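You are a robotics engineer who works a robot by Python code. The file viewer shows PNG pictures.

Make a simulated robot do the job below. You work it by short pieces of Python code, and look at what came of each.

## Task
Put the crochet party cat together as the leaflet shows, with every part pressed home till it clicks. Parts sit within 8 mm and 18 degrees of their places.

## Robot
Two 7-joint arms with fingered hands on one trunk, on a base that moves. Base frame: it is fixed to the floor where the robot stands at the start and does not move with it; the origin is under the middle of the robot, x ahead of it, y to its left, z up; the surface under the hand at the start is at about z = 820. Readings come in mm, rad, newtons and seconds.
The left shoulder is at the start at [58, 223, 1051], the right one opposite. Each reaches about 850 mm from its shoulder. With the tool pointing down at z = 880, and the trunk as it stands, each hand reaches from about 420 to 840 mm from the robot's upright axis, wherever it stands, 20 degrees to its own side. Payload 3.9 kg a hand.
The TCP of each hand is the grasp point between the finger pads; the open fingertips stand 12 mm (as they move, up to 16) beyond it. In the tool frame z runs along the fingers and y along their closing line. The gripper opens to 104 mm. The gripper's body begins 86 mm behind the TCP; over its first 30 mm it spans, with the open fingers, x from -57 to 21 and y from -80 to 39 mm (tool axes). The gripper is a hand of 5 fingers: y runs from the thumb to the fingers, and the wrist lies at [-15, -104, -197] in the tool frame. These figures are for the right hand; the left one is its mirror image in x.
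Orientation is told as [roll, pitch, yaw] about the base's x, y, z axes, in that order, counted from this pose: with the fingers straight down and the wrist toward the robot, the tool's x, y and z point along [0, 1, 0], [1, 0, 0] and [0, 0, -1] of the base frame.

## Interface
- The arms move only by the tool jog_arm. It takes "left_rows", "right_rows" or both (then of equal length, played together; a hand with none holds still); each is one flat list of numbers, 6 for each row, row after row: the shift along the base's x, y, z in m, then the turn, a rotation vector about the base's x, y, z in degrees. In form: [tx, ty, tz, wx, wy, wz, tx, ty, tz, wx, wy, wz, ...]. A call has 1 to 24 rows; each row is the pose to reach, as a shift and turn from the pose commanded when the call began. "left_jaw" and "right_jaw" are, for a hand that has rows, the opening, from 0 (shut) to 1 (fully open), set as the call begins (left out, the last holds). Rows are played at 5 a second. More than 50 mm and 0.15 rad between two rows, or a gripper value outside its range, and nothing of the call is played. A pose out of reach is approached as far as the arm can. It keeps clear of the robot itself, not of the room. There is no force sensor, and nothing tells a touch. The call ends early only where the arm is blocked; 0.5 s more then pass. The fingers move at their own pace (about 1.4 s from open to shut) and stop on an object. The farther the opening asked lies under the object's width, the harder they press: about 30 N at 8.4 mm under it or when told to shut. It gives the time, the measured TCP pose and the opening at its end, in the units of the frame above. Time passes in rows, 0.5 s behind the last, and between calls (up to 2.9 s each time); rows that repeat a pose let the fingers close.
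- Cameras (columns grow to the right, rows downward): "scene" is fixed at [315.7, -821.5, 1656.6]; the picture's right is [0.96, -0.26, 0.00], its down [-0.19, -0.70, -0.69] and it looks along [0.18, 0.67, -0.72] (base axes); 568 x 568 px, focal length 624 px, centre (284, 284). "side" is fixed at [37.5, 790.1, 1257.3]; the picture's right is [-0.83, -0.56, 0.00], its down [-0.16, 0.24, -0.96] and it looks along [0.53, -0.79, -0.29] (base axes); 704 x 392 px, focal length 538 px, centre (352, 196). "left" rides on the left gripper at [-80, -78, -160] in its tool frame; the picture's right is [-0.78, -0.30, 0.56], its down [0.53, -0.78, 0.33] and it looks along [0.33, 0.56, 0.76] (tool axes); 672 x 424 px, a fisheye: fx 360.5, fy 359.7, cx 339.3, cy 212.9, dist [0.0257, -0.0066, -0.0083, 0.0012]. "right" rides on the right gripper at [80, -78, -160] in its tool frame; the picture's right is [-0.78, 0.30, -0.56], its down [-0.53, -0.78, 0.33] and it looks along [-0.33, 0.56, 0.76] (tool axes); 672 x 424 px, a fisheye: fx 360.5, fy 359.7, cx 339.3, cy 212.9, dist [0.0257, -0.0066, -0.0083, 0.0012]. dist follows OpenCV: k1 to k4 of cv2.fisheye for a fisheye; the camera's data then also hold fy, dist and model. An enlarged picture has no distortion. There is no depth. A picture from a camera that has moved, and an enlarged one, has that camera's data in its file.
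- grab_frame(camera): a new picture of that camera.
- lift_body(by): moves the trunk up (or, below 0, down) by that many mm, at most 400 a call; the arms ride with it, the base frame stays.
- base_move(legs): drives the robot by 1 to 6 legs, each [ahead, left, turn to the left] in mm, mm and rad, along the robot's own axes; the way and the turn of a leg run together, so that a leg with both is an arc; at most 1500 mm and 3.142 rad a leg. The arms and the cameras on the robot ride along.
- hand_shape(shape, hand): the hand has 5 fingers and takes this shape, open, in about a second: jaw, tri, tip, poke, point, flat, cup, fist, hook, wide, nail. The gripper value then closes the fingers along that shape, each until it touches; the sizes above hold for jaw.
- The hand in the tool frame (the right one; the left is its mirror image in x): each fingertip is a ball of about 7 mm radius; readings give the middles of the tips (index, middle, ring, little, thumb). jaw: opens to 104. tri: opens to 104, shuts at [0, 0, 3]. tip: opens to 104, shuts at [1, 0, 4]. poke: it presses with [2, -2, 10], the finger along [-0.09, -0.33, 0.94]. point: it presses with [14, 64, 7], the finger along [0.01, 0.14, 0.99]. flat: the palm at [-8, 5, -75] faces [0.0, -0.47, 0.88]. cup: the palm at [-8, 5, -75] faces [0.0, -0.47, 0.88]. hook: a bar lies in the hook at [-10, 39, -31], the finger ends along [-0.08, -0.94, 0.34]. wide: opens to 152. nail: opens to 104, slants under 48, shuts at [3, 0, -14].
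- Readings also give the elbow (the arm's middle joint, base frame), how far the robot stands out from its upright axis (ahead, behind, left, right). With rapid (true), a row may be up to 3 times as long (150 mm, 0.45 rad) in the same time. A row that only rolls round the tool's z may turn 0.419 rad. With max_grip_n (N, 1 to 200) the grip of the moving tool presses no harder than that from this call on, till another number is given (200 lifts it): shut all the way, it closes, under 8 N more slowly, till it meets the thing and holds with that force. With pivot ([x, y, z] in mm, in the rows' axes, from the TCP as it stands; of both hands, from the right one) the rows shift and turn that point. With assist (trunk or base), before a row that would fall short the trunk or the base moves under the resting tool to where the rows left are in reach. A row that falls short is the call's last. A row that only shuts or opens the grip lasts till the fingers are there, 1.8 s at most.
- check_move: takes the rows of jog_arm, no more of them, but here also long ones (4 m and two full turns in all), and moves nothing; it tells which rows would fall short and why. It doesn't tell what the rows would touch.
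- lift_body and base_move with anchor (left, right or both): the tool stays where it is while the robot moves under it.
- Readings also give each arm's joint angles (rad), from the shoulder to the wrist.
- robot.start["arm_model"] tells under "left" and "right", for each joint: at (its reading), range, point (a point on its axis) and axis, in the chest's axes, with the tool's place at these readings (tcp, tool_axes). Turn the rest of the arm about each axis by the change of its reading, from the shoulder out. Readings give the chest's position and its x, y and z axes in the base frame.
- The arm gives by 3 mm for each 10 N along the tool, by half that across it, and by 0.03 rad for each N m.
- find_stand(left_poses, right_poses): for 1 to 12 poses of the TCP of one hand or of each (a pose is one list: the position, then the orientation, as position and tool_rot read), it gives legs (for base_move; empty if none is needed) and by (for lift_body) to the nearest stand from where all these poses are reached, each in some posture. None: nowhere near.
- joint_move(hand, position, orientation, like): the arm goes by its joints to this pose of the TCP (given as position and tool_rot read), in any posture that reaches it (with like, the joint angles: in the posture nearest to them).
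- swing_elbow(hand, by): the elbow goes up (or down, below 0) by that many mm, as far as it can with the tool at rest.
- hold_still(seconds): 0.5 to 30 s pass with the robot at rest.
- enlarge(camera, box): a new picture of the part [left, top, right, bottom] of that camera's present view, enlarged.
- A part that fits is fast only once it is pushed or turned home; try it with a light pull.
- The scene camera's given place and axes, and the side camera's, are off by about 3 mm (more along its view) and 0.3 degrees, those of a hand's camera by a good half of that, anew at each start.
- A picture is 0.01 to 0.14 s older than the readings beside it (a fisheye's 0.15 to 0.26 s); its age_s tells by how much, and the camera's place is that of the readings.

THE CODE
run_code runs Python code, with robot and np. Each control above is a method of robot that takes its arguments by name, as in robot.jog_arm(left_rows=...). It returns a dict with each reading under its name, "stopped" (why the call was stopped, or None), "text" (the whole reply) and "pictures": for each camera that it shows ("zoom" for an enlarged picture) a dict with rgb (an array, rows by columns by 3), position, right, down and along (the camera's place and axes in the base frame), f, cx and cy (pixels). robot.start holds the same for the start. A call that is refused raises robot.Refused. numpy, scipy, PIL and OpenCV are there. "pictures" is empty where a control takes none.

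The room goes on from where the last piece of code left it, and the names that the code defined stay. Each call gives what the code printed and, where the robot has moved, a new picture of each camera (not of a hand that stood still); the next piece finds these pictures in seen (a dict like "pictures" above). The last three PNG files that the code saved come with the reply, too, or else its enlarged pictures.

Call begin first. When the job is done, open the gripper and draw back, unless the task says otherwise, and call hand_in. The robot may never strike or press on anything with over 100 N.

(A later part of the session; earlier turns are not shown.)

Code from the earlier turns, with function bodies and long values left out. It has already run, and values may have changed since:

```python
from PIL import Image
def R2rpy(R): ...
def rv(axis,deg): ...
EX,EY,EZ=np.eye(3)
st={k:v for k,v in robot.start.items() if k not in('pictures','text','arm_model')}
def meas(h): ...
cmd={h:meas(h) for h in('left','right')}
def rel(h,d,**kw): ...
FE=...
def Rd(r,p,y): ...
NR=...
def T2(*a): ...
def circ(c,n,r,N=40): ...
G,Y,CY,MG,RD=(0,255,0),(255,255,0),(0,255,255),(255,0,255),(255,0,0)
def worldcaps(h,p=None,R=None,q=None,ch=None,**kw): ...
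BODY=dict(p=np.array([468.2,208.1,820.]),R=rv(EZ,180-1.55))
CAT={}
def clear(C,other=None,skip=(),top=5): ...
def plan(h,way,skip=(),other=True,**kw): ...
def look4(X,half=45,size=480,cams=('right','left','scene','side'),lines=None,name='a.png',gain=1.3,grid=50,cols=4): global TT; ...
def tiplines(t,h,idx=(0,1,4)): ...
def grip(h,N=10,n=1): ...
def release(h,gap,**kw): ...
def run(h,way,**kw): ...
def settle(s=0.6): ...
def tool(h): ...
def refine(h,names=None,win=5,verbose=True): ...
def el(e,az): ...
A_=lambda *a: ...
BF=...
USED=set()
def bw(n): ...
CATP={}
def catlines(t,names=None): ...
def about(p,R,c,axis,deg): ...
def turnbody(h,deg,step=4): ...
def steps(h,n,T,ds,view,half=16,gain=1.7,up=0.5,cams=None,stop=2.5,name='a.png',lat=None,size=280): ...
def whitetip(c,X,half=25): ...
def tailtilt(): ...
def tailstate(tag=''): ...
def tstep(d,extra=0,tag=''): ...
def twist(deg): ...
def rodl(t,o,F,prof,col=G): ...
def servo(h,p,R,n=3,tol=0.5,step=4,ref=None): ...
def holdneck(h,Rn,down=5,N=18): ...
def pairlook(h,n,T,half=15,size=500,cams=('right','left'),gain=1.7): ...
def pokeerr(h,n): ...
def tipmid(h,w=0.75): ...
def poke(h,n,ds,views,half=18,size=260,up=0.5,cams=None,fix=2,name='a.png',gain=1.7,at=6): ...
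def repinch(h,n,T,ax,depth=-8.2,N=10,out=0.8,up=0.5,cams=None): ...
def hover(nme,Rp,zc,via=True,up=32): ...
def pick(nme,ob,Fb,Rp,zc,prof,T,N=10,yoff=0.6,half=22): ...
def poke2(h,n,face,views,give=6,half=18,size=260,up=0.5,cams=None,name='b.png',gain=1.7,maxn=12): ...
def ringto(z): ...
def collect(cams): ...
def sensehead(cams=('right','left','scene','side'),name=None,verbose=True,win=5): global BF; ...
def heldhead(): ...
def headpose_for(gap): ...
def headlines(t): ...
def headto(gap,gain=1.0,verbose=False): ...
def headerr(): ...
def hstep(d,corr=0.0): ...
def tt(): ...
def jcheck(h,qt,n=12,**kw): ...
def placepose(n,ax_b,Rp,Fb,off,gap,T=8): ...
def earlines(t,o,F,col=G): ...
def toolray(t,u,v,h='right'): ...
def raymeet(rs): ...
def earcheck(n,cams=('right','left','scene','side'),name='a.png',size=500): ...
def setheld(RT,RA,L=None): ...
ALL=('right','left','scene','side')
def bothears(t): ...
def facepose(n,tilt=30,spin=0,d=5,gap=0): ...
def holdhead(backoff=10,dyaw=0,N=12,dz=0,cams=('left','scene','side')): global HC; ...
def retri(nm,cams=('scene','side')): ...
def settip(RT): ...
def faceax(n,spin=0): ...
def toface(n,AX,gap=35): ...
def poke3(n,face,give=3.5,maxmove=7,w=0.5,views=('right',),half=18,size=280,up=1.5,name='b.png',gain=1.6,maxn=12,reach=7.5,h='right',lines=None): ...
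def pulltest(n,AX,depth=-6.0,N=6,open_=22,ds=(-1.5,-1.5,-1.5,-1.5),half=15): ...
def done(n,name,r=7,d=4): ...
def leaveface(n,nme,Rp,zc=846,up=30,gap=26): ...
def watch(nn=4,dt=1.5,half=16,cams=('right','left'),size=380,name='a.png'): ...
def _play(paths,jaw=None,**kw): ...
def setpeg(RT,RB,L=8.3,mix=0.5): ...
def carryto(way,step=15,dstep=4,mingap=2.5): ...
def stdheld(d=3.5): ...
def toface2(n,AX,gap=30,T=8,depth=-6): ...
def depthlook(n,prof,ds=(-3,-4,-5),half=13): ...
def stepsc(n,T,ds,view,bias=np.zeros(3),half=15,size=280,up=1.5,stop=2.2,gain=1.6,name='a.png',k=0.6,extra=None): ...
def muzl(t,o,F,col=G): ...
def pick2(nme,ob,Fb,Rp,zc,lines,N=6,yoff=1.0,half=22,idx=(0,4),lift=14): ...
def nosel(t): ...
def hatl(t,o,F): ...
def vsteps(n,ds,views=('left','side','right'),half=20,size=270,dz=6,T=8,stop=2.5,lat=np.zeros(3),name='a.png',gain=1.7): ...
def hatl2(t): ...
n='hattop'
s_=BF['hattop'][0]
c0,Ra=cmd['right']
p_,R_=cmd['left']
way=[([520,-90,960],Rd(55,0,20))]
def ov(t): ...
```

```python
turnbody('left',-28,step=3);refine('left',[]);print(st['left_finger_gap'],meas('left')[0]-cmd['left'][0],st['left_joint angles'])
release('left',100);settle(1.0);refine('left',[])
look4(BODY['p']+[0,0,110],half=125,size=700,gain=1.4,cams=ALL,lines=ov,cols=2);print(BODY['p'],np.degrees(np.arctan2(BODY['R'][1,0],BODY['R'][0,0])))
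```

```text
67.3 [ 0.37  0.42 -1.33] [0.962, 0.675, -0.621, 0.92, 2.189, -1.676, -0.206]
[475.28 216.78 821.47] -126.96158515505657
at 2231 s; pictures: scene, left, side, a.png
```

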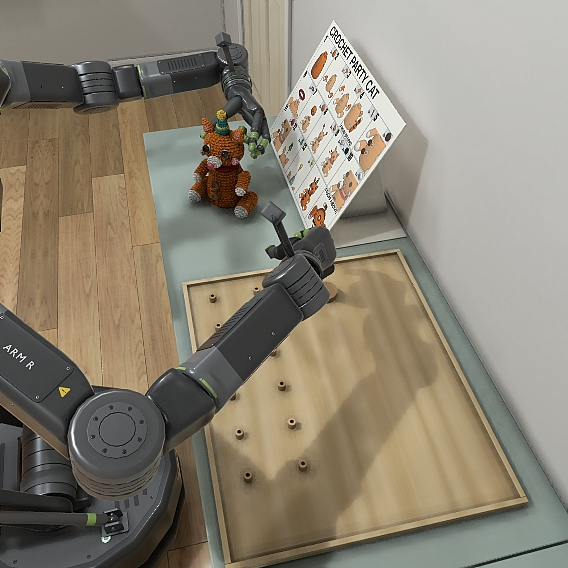

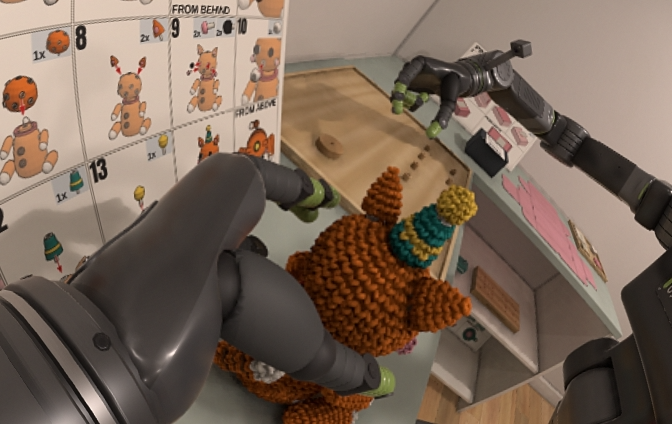

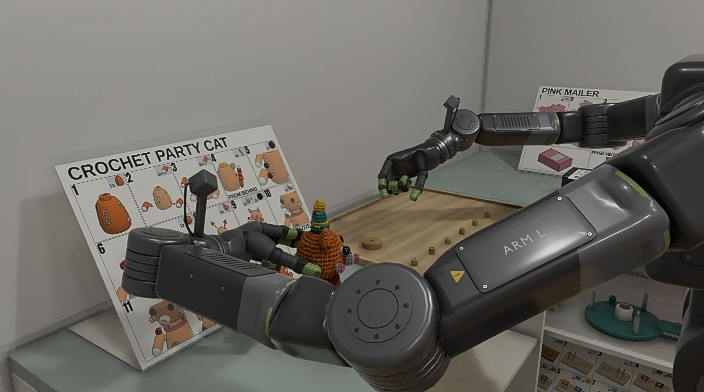

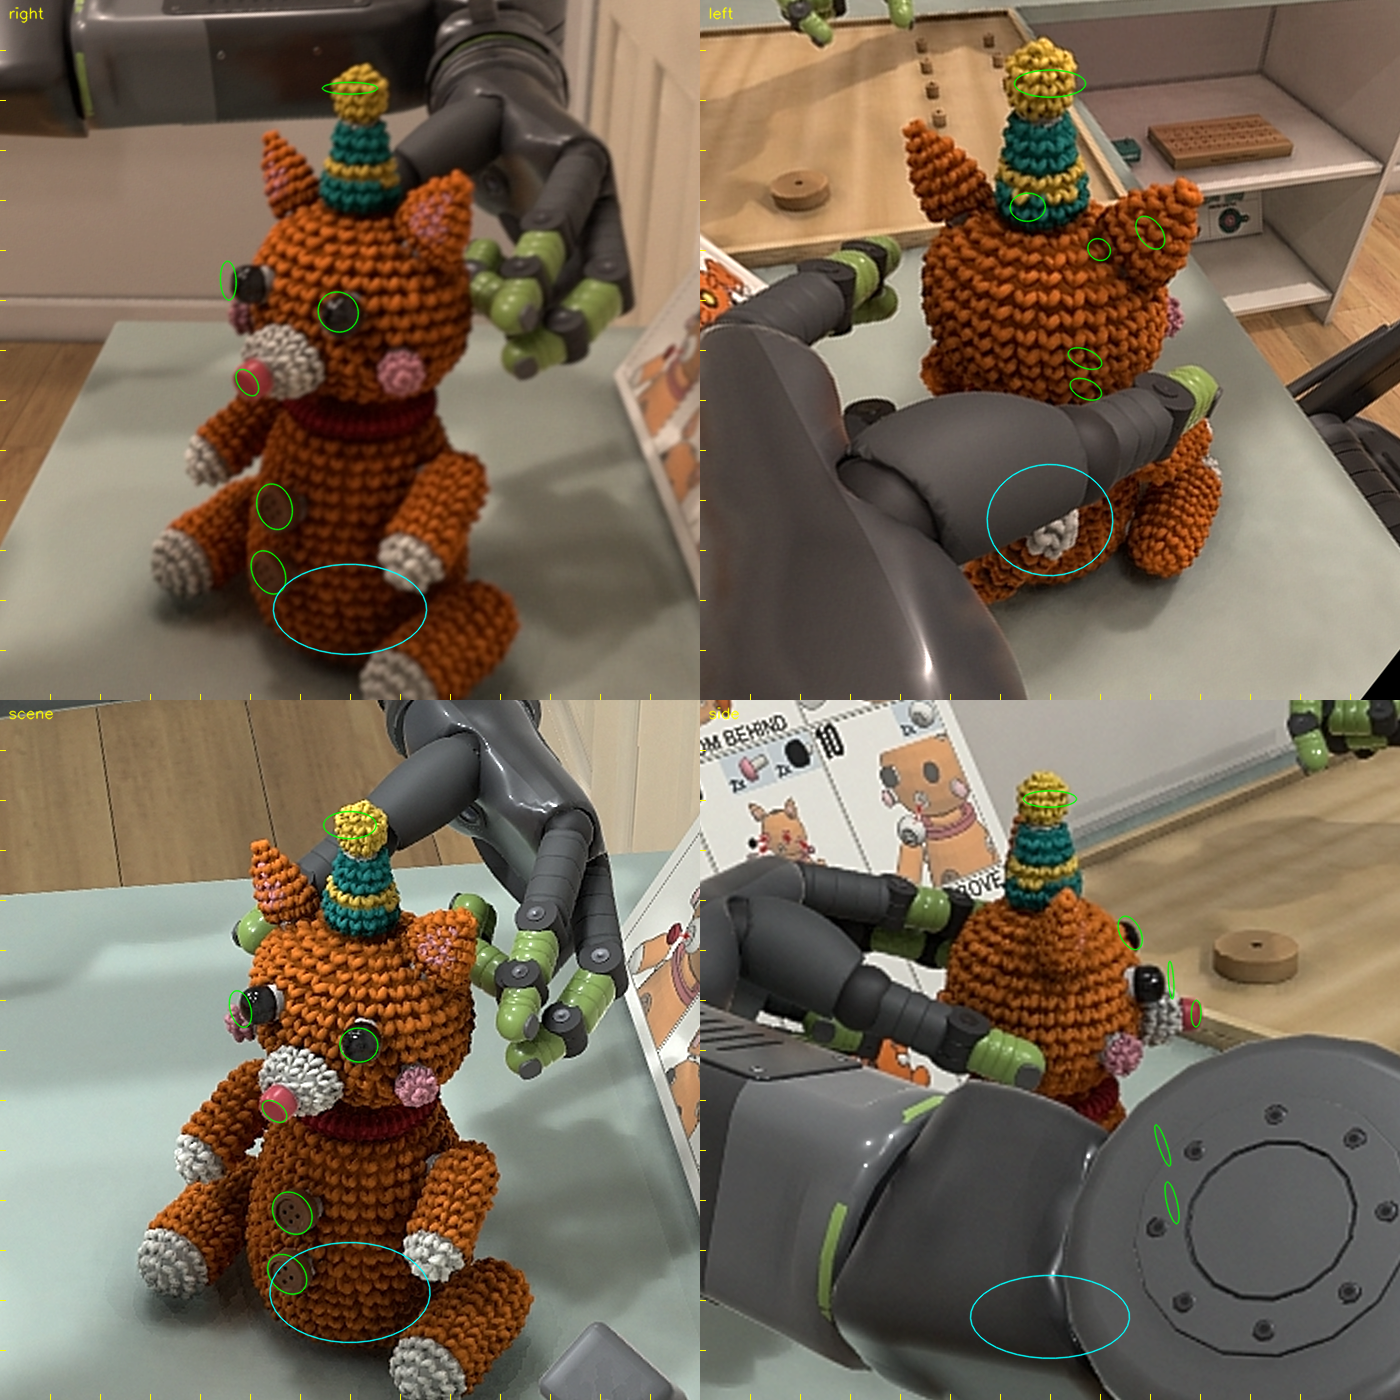

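```python
Xp=T2((TT['right'],361,92),(TT['left'],339,80),(TT['scene'],361,130),(TT['side'],344,98))
Xn=T2((TT['right'],247,378),(TT['scene'],275,406),(TT['side'],492,314));print(Xp,Xn)
by=np.degrees(np.arctan2(*(Xn-Xp)[1::-1]));print(by)
BODY['p']=A_(Xp[0],Xp[1],820.5);BODY['R']=rv(EZ,by)
for k_ in BF: FE[k_],NR[k_]=bw(k_)
print({k:[(np.round(a).tolist(),np.round(b).tolist(),r) for a,b,r in v] for k,v in CAT.items() if k in('tail','head','chkR','armR','earR')})
def headpose(dyaw,backoff=6,dz=0,pitch=-70):
    HC=BODY['p']+BODY['R']@A_(0,0,130.8);by=np.degrees(np.arctan2(BODY['R'][1,0],BODY['R'][0,0]))
    Rh=rv([0,0,1],by+90+dyaw)@Rd(pitch,0,0);f_=el(0,by+dyaw);return HC-6*Rh[:,2]-backoff*f_+[0,0,dz]+2.5*Rh[:,1],Rh
oc=worldcaps('right')
print('now',clear(worldcaps('left'),oc,(),6))
for dyaw in (10,20,30,35):
    for pitch in (-70,-60):
        p,R=headpose(dyaw,7,0,pitch);print(dyaw,pitch,clear(worldcaps('left',p,R),oc,(),6))
```

```text
tri resid [0.41 1.28 0.52 0.64]
[ 478.57  214.86 1024.51] [442.39 175.18 939.78]
-132.35819615106794
{'armR': [([0.0, -45.0, 77.0], [27.0, -51.0, 63.0], 12.2)], 'tail': [([-52.0, 0.0, 26.0], [-51.0, -28.0, 90.0], 9.8)], 'head': [([0.0, -8.0, 132.0], [0.0, 8.0, 132.0], 34)], 'earR': [([0.0, -26.0, 168.0], [0.0, -41.0, 181.0], 7), ([0.0, -37.0, 162.0], [0.0, -41.0, 181.0], 7)], 'chkR': [([22.0, -37.0, 122.0], [22.0, -37.0, 122.0], 7)]}
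now [(8.3, 'cat_head', 't0'), (18.5, 'cat_earL', 't0'), (22.0, 'cat_tail', 'f2'), (27.5, 'cat_chkL', 't0'), (28.1, 'cat_earR', 't4'), (29.4, 'cat_armL', 't1')]
10 -70 [(6.7, 'cat_head', 't4'), (14.5, 'cat_tail', 'f3'), (16.3, 'cat_chkR', 't4'), (18.9, 'cat_earR', 'th'), (19.1, 'cat_earL', 't0'), (29.9, 'cat_ring', 'f2')]
10 -60 [(6.6, 'cat_head', 't4'), (15.3, 'cat_earR', 'th'), (16.4, 'cat_chkR', 't4'), (18.7, 'cat_earL', 't0'), (24.0, 'cat_tail', 'f3'), (30.2, 'cat_chkL', 't0')]
20 -70 [(6.8, 'cat_head', 't4'), (9.6, 'cat_chkR', 't4'), (10.1, 'cat_tail', 'f3'), (16.0, 'cat_earR', 'th'), (22.9, 'cat_earL', 't0'), (28.3, 'cat_eyeR', 't4')]
20 -60 [(6.7, 'cat_head', 't4'), (9.7, 'cat_chkR', 't4'), (12.4, 'cat_earR', 'th'), (20.6, 'cat_tail', 'f3'), (22.3, 'cat_earL', 't0'), (27.9, 'cat_eyeR', 't4')]
30 -70 [(4.2, 'cat_chkR', 't4'), (7.2, 'cat_head', 't4'), (7.7, 'cat_tail', 'f3'), (14.8, 'cat_earR', 'th'), (21.6, 'cat_eyeR', 't4'), (27.8, 'cat_earL', 't0')]
30 -60 [(4.4, 'cat_chkR', 't4'), (7.1, 'cat_head', 't4'), (11.4, 'cat_earR', 'th'), (18.3, 'cat_tail', 'f3'), (21.2, 'cat_eyeR', 't4'), (27.0, 'cat_earL', 't0')]
35 -70 [(2.5, 'cat_chkR', 't4'), (6.8, 'cat_tail', 'f3'), (7.4, 'cat_head', 't4'), (15.0, 'cat_earR', 'th'), (18.3, 'cat_eyeR', 't4'), (29.9, 'cat_ring', 'f2')]
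35 -60 [(2.7, 'cat_chkR', 't4'), (7.4, 'cat_head', 't4'), (11.3, 'cat_earR', 'th'), (16.7, 'cat_tail', 'f3'), (17.9, 'cat_eyeR', 't4'), (29.7, 'cat_earL', 't0')]
at 2231 s; pictures: none, as the robot has not moved
```

```python
p_,R_=cmd['left'];dy0=np.degrees(R2rpy(R_))[2]-90-by;print(dy0)
way=[headpose(dy0,12,0,-65),headpose(12,10,0,-62),headpose(24,8,0,-62)]
plan('left',way)
pe,Re=way[-1]
plan('left',way+[about(pe,Re,BODY['p'],EZ,d) for d in (-15,-28,-34)],skip=tuple('cat_'+k for k in CAT))
run('left',way,step=5,dstep=3);settle();refine('left',[]);print(tool('left')[0]-pe)
look4(BODY['p']+[0,0,130],half=90,size=600,gain=1.4,cams=ALL,lines=lambda t:ov(t)+tiplines(t,'left',(0,1,4)),cols=2);
```

```text
-1.027736177277518
left [492.36 225.82 953.84] ik True mg 0.38 [(8.2, 'cat_head', 't4'), (17.8, 'cat_earL', 't0'), (23.8, 'cat_earR', 't4'), (27.0, 'cat_chkL', 't0')]
left [488.45 226.8  954.12] ik True mg 0.53 [(7.3, 'cat_head', 't4'), (17.4, 'cat_chkR', 't4'), (17.4, 'cat_earR', 'th'), (19.1, 'cat_earL', 't0')]
left [485.13 226.69 954.12] ik True mg 0.74 [(7.0, 'cat_head', 't4'), (8.0, 'cat_chkR', 't4'), (12.9, 'cat_earR', 'th'), (17.8, 'cat_tail', 'f3')]
every row is in reach
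left [492.36 225.82 953.84] ik True mg 0.38 [(43.4, 'body', 'f2'), (82.8, 'leaflet', 'palm'), (106.4, 'table', 'f3'), (225.6, 'wall', 'wr')]
left [488.45 226.8  954.12] ik True mg 0.53 [(43.1, 'body', 'f2'), (92.0, 'leaflet', 'palm'), (108.0, 'table', 'f3'), (237.7, 'rim', 't1')]
left [485.13 226.69 954.12] ik True mg 0.74 [(41.4, 'body', 'f2'), (109.6, 'table', 'f3'), (110.6, 'leaflet', 'palm'), (248.0, 'rim', 't1')]
left [487.97 224.59 954.12] ik True mg 0.62 [(41.3, 'body', 'f2'), (99.2, 'leaflet', 'palm'), (109.6, 'table', 'f3'), (238.9, 'rim', 't1')]
left [489.91 222.23 954.12] ik True mg 0.35 [(41.4, 'body', 'f2'), (84.9, 'leaflet', 'palm'), (109.6, 'table', 'f3'), (219.8, 'wall', 'wr')]
left [490.62 221.   954.12] ik True mg 0.24 [(41.4, 'body', 'f2'), (79.7, 'leaflet', 'palm'), (109.6, 'table', 'f3'), (198.1, 'wall', 'wr')]
every row is in reach
[ 0.8   0.66 -0.92]
at 2234 s; pictures: scene, left, side, a.png
```

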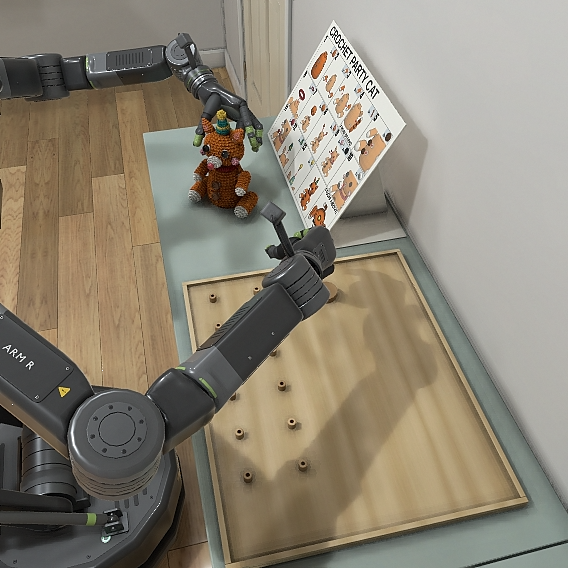

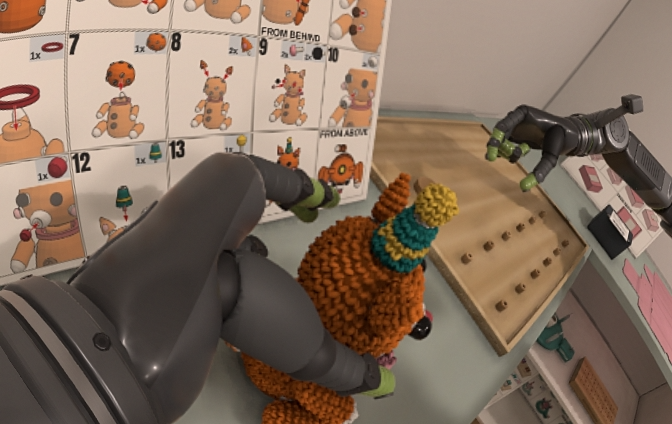

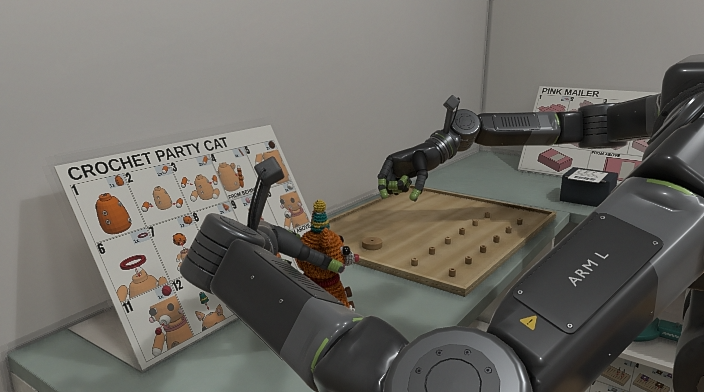

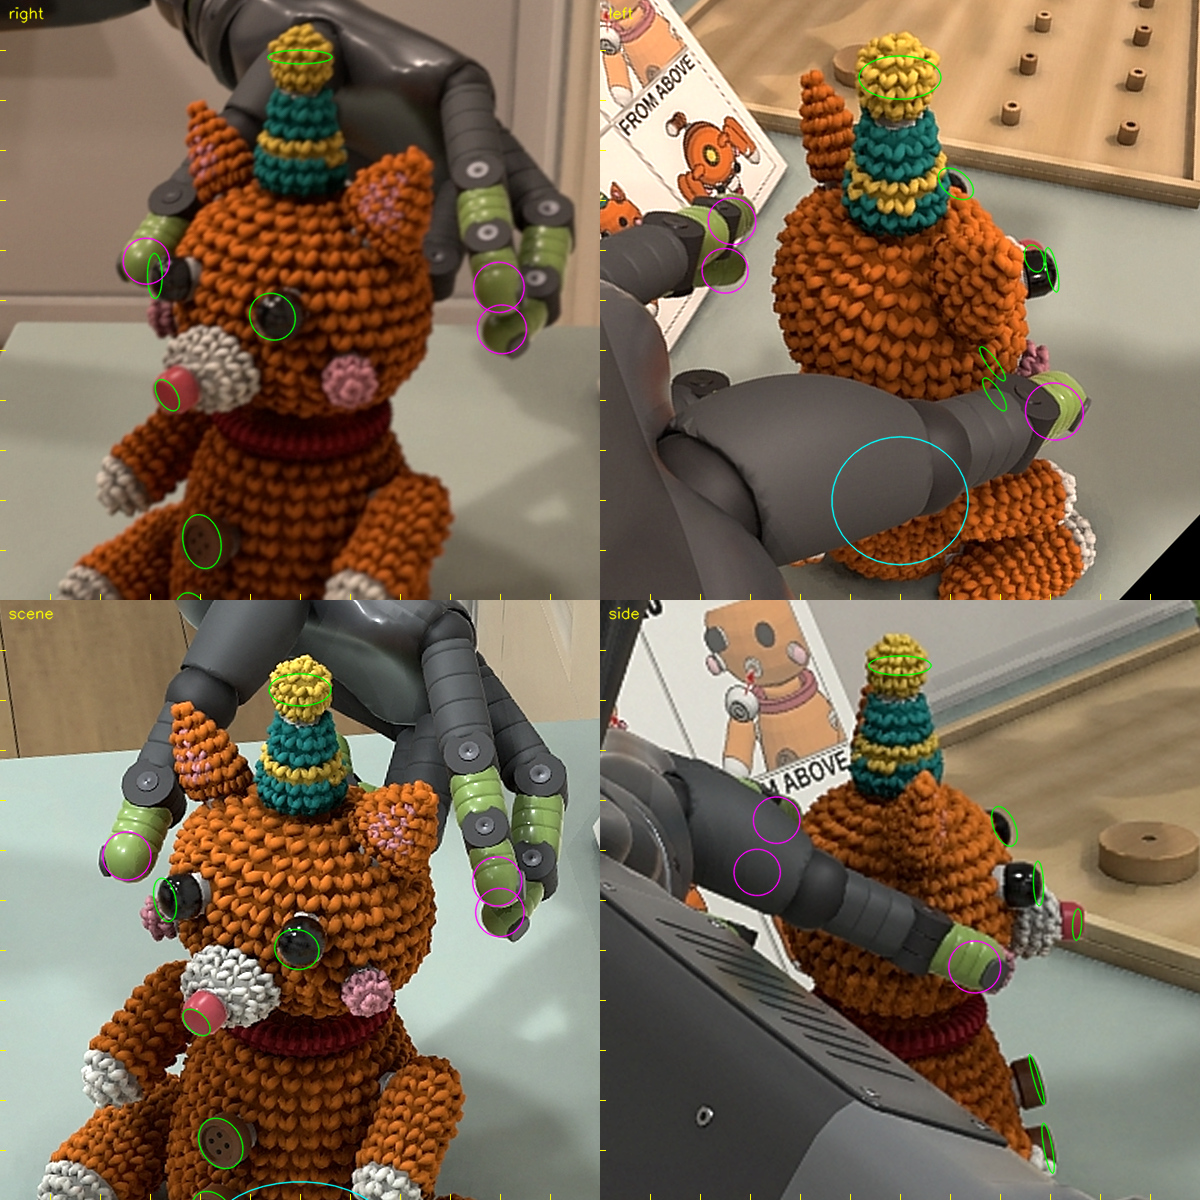

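```python
rel('left',-2*cmd['left'][1][:,1],step=2);settle(0.5)
grip('left',4);grip('left',9);settle();refine('left',[])
look4(BODY['p']+[0,0,130],half=90,size=450,gain=1.4,cams=ALL,lines=lambda t:ov(t)+tiplines(t,'left',(0,1,4)),name='b.png')
turnbody('left',-17,step=3);print(st['left_finger_gap'],meas('left')[0]-cmd['left'][0],st['left_joint angles']);refine('left',[])
look4(BODY['p']+[0,0,110],half=125,size=450,gain=1.4,cams=ALL,lines=ov);
```

```text
left gap 81.1 [[-8.9, 53.1, 4.3], [9.1, 39.8, 3.7], [25.4, -5.2, -62.3], [35.1, -7.3, -67.7], [0.3, -48.0, 3.3]]
left gap 77.9 [[-9.2, 47.8, 5.9], [9.1, 39.8, 3.7], [25.2, -4.8, -65.1], [36.7, -6.0, -69.6], [-0.7, -44.6, 3.3]]
77.7 [0.85 0.43 0.18] [0.852, 0.813, -0.586, 1.236, 2.133, -1.431, -0.096]
at 2242 s; pictures: scene, left, side, b.png, a.png
```

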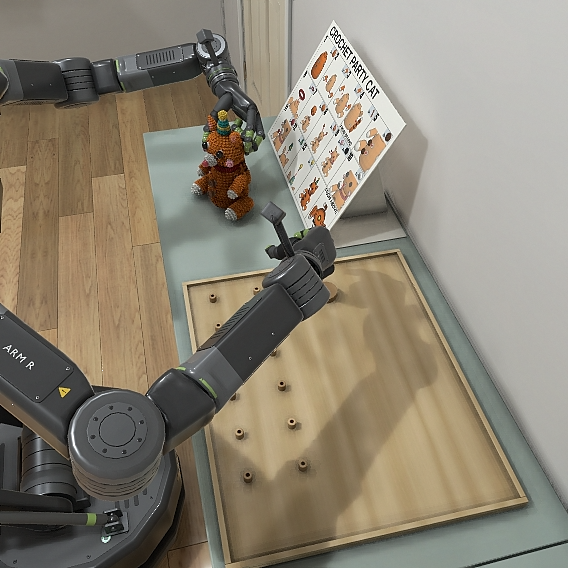

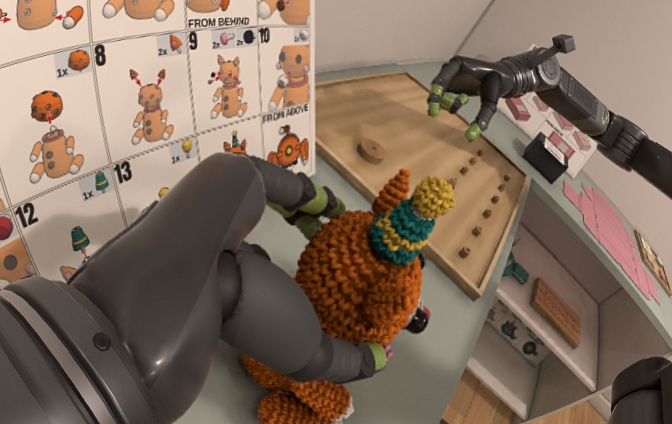

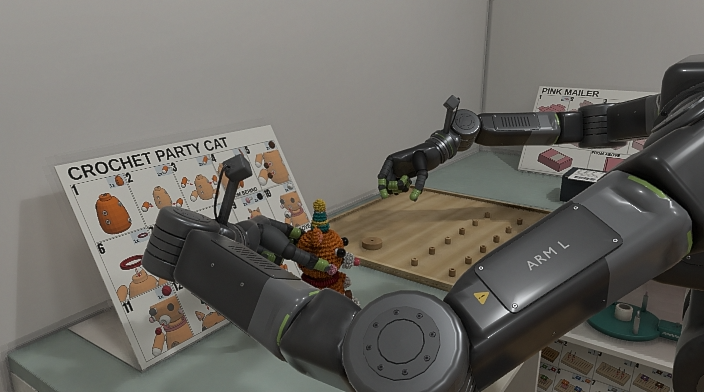

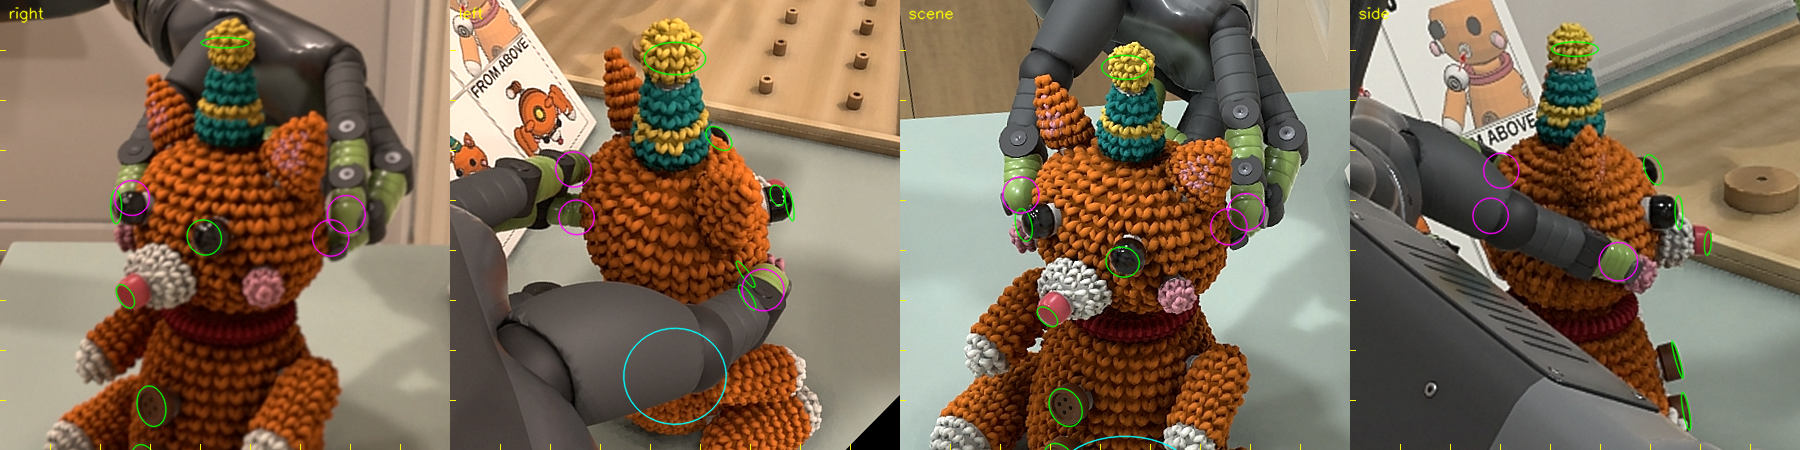

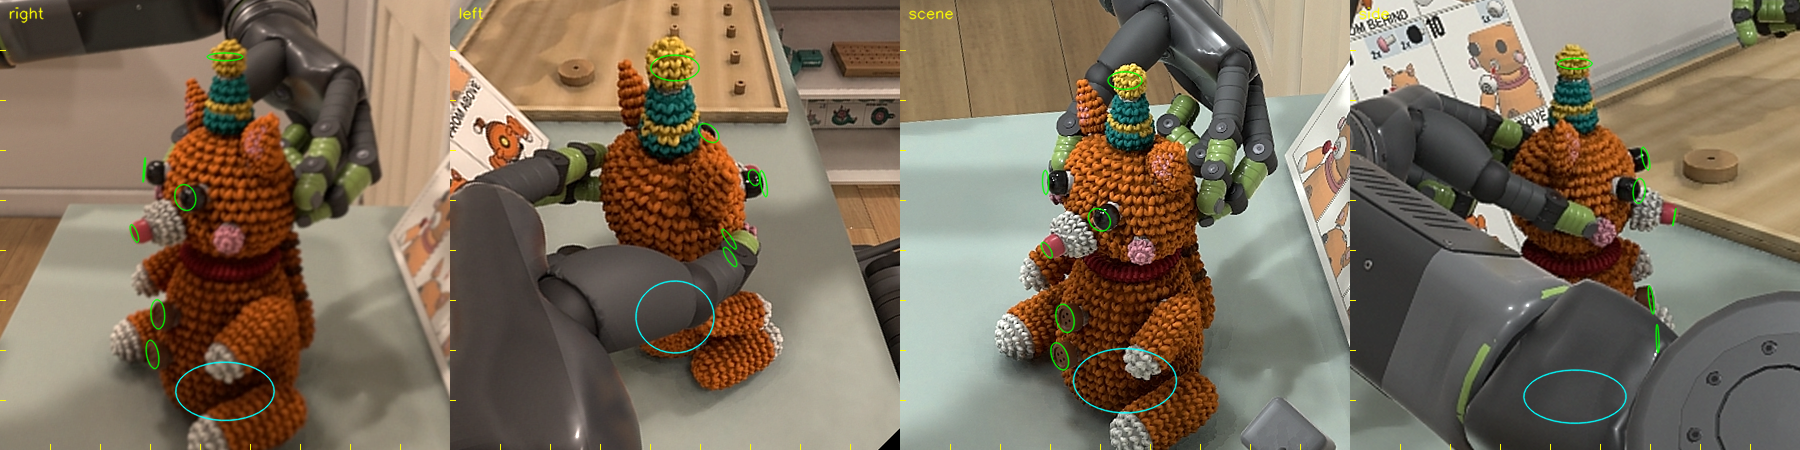

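```python
turnbody('left',-16,step=3);print(st['left_finger_gap'],meas('left')[0]-cmd['left'][0],st['left_joint angles'])
release('left',100);settle(1.0);refine('left',[])
look4(BODY['p']+[0,0,110],half=125,size=600,gain=1.4,cams=ALL,lines=ov,cols=2);
p_,R_=cmd['left'];print(p_,np.degrees(R2rpy(R_)),R_[:,2])
z_=R_[:,2]
way=[(p_-25*z_+[0,0,3],R_),(p_-45*z_+[-5,25,15],rv(EZ,10)@R_),(p_+[0,130,70],rv(EZ,35)@R_),([440,400,1060],rv(EZ,55)@R_)]
plan('left',way);
```

```text
77.3 [ 0.47 -0.37 -1.12] [1.052, 0.641, -0.675, 0.902, 2.089, -1.758, -0.288]
[489.53 222.67 954.12] [-62.    -0.   -51.36] [-0.69 -0.55 -0.47]
left [506.77 236.45 968.85] ik True mg 0.18 [(12.1, 'cat_head', 't4'), (17.7, 'cat_earR', 't4'), (20.8, 'cat_chkR', 't4'), (28.5, 'cat_earL', 't0')]
left [515.56 272.48 990.24] ik True mg 0.23 [(29.9, 'cat_earR', 't4'), (31.4, 'cat_head', 't0'), (47.1, 'cat_hat', 't0'), (48.8, 'cat_earL', 't0')]
left [ 489.53  352.67 1024.12] ik True mg 0.37 [(53.8, 'cat_head', 't1'), (55.5, 'cat_earR', 't4'), (63.2, 'cat_hat', 't0'), (68.6, 'cat_pom', 't0')]
left [ 440.  400. 1060.] ik True mg 0.04 [(103.4, 'cat_earR', 't0'), (118.0, 'cat_head', 't1'), (126.4, 'cat_pom', 't0'), (128.4, 'cat_hat', 't0')]
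every row is in reach
at 2247 s; pictures: scene, left, side, a.png
```

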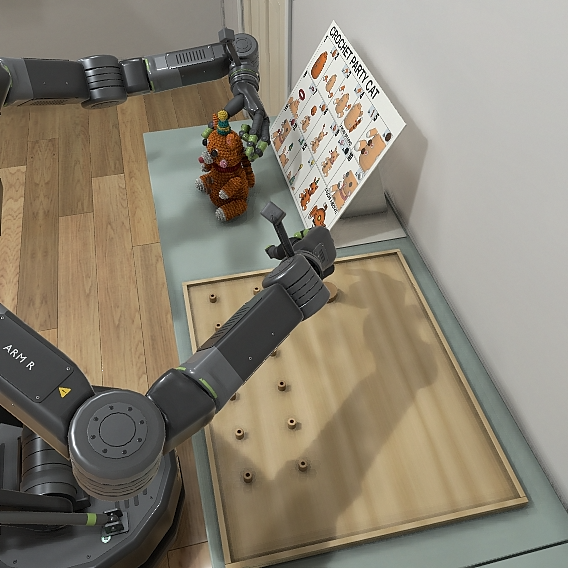

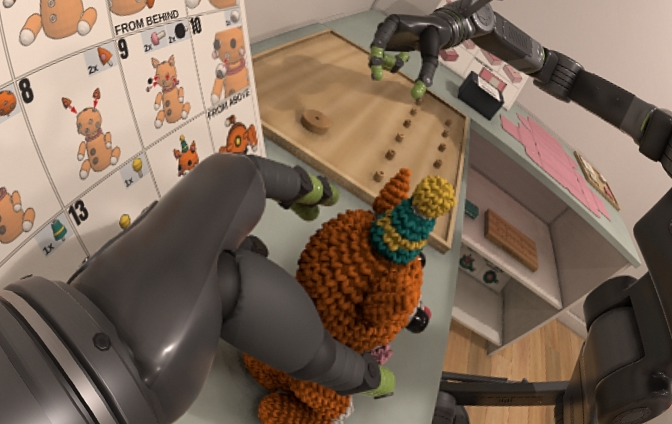

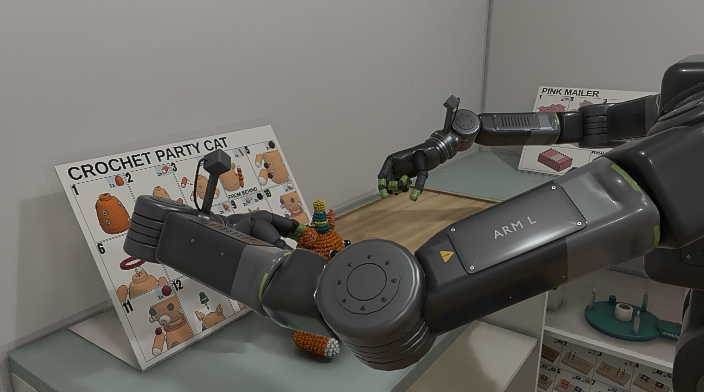

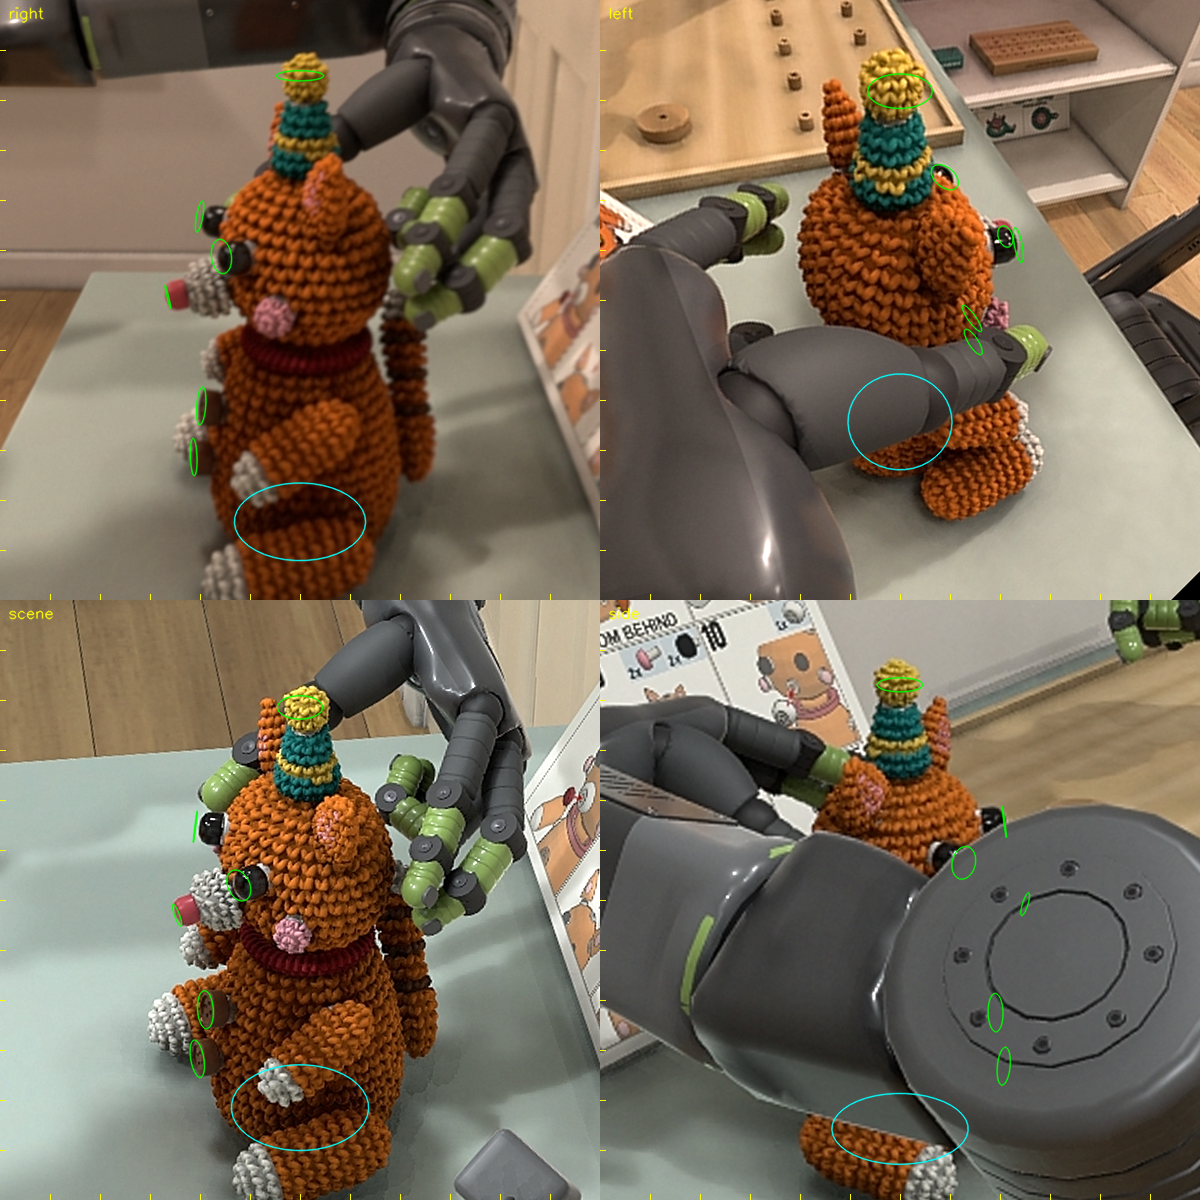

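```python
run('left',way[:2],step=5,dstep=3);run('left',way[2:3],step=12,dstep=4);settle();refine('left',[]);refine('right',[])
print(st['left_joint angles'],meas('left')[0]-cmd['left'][0])
look4(BODY['p']+[0,0,108],half=125,size=760,gain=1.4,cams=ALL,cols=2);
```

```text
[0.808, 1.117, -0.476, 1.264, 2.264, -1.34, 0.012] [-0.83  1.73  1.08]
at 2254 s; pictures: scene, left, side, a.png
```

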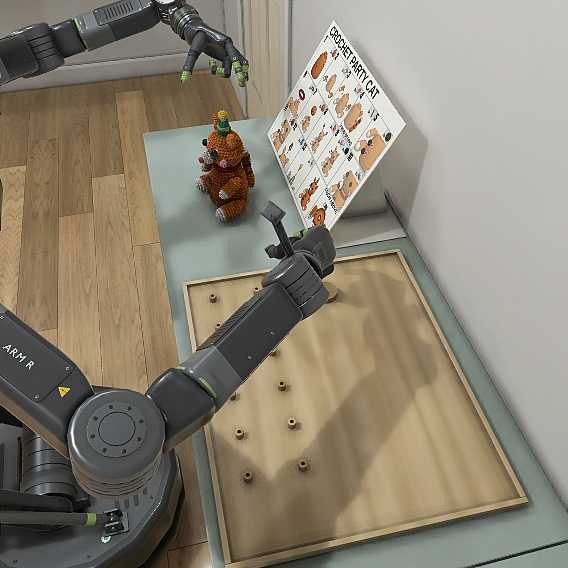

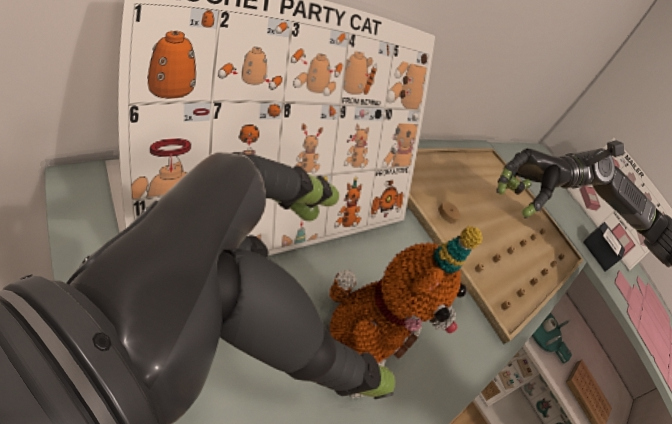

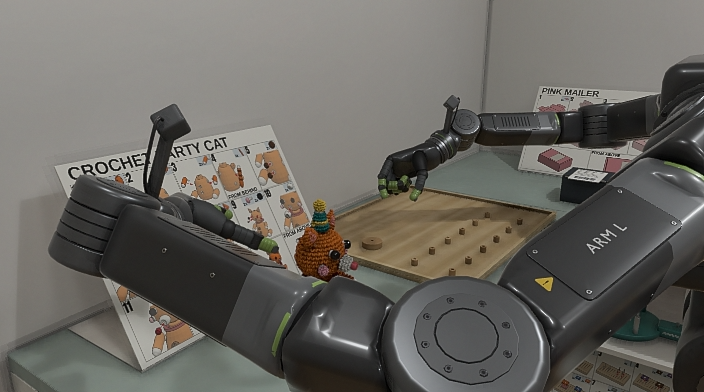

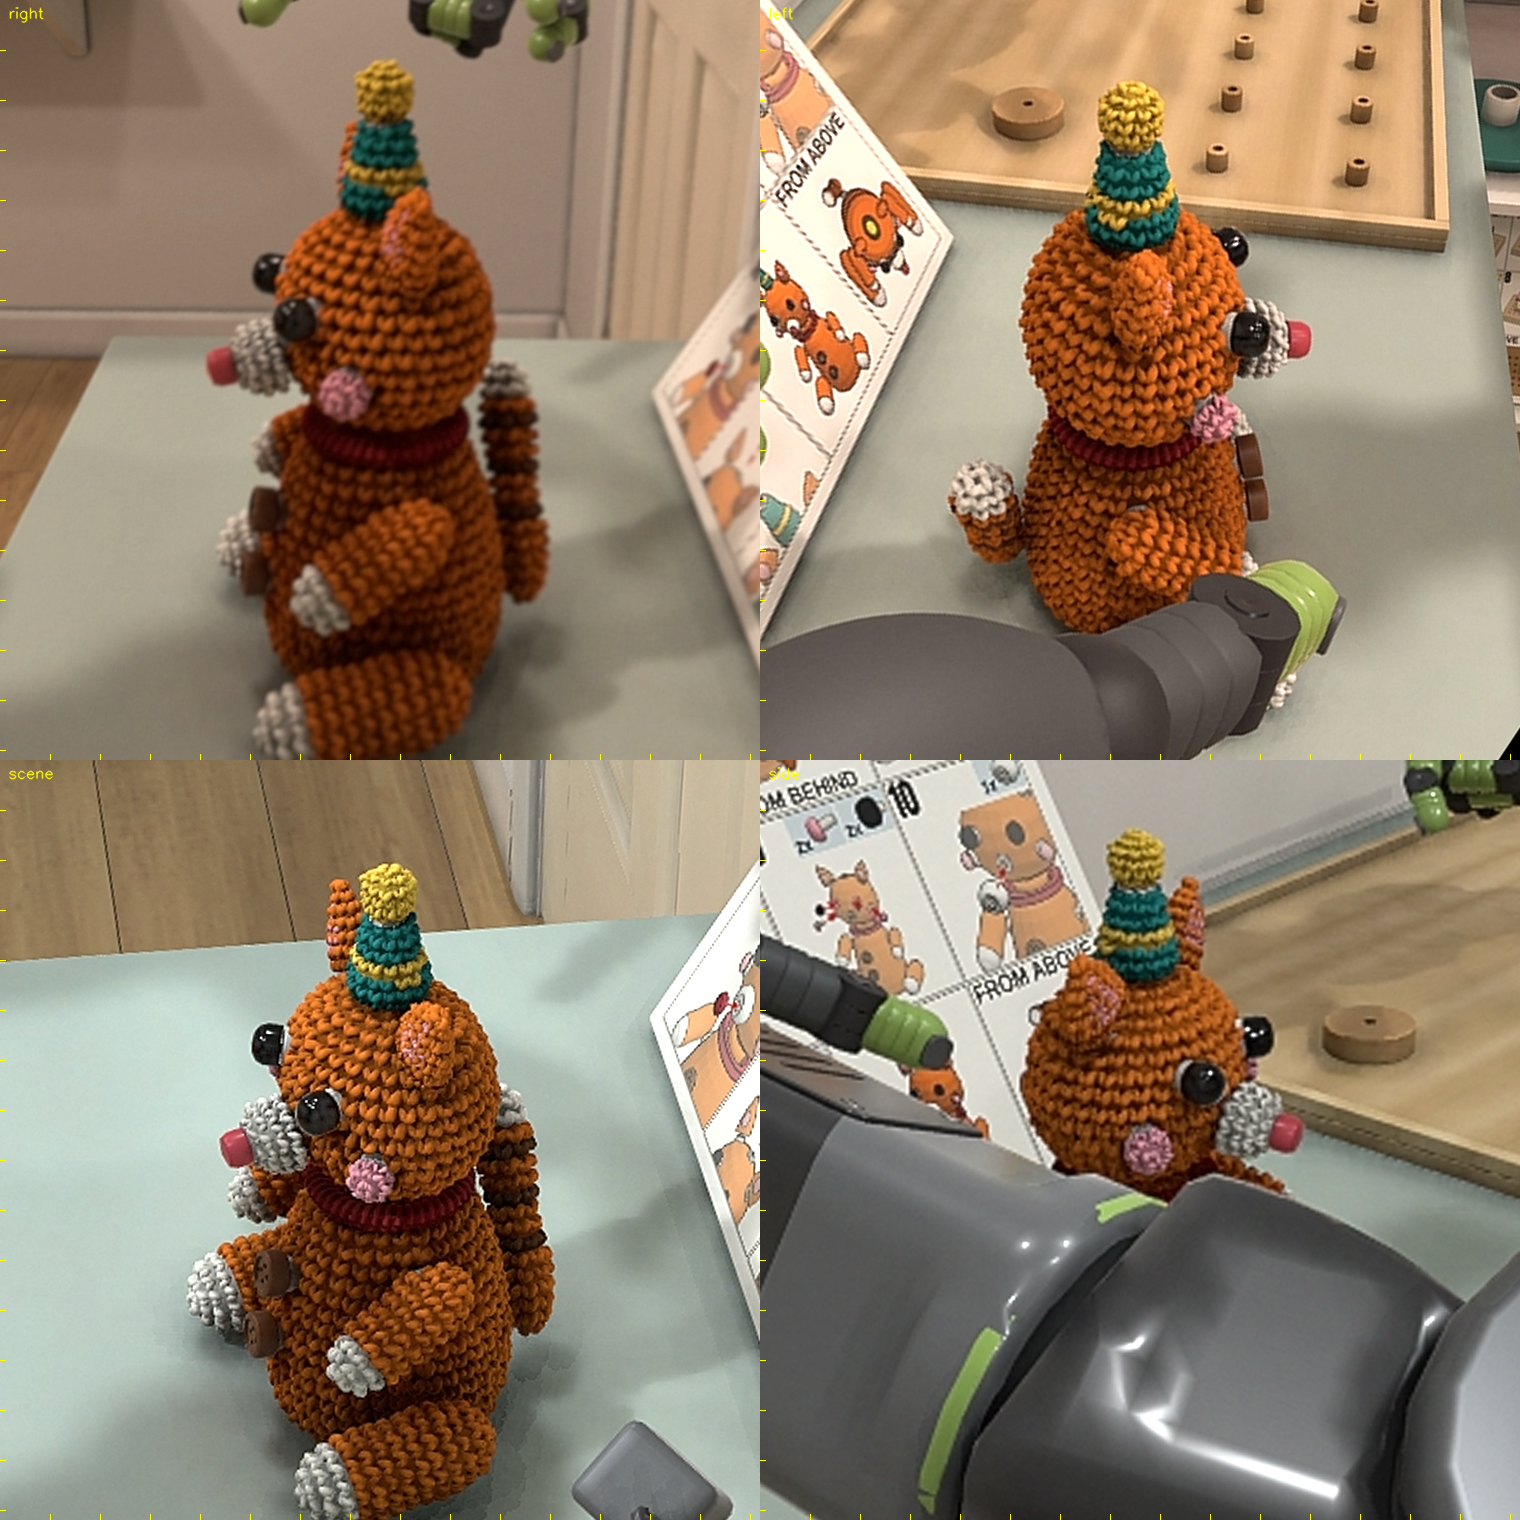

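```python
Xp=T2((TT['right'],385,91),(TT['left'],372,116),(TT['scene'],388,132),(TT['side'],376,97))
Xn=T2((TT['right'],211,366),(TT['left'],549,340),(TT['scene'],226,388),(TT['side'],531,376));print(Xp,Xn)
by=np.degrees(np.arctan2(*(Xn-Xp)[1::-1]));print('yaw',by)
BODY['p']=A_(Xp[0],Xp[1],820.5);BODY['R']=rv(EZ,by)
for k_ in BF: FE[k_],NR[k_]=bw(k_)
print({k:np.round(v[2][:,0],2).tolist() for k,v in CATP.items()})
release('right',100)
c0,Ra=cmd['left']
way=[(c0+[-20,50,40],rv(EZ,15)@Ra)];plan('left',way);run('left',way);
way=[([430,-60,1010],Rd(50,0,-10))];plan('right',way);run('right',way);settle();refine('left',[]);refine('right',[])
look4(BODY['p']+[0,0,105],half=125,size=760,gain=1.4,cams=ALL,cols=2,lines=lambda t:catlines(t));
s0_=robot.start['pictures']['scene']['rgb'];s1_=robot.grab_frame(camera='scene')['pictures']['scene']['rgb']
Image.fromarray(np.hstack([s0_,s1_,(0.5*s0_+0.5*s1_).astype(np.uint8)])).save('b.png')
```

```text
tri resid [0.82 0.29 0.12 0.53]
  tri resid [1.   1.26 0.43 1.62]
[ 480.76  213.3  1024.46] [425.78 202.   939.95]
yaw -168.38409792223607
{'legL': [0.99, -0.0, -0.14], 'legR': [0.99, 0.0, -0.14], 'armL': [0.87, 0.17, -0.45], 'armR': [0.87, -0.18, -0.45], 'tail': [0.02, -0.4, 0.92]}
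left [ 469.53  402.67 1064.12] ik True mg 0.42 [(110.2, 'cat_earR', 't0'), (126.2, 'cat_head', 't1'), (134.1, 'cat_pom', 't0'), (136.7, 'cat_hat', 't0')]
every row is in reach
right [ 430.  -60. 1010.] ik True mg 0.15 [(124.1, 'rim', 't0'), (127.4, 'tray', 'f3'), (131.9, 'leaflet', 't0'), (133.4, 'table', 'f3')]
every row is in reach
at 2259 s; pictures: scene, right, left, side, a.png, b.png
```

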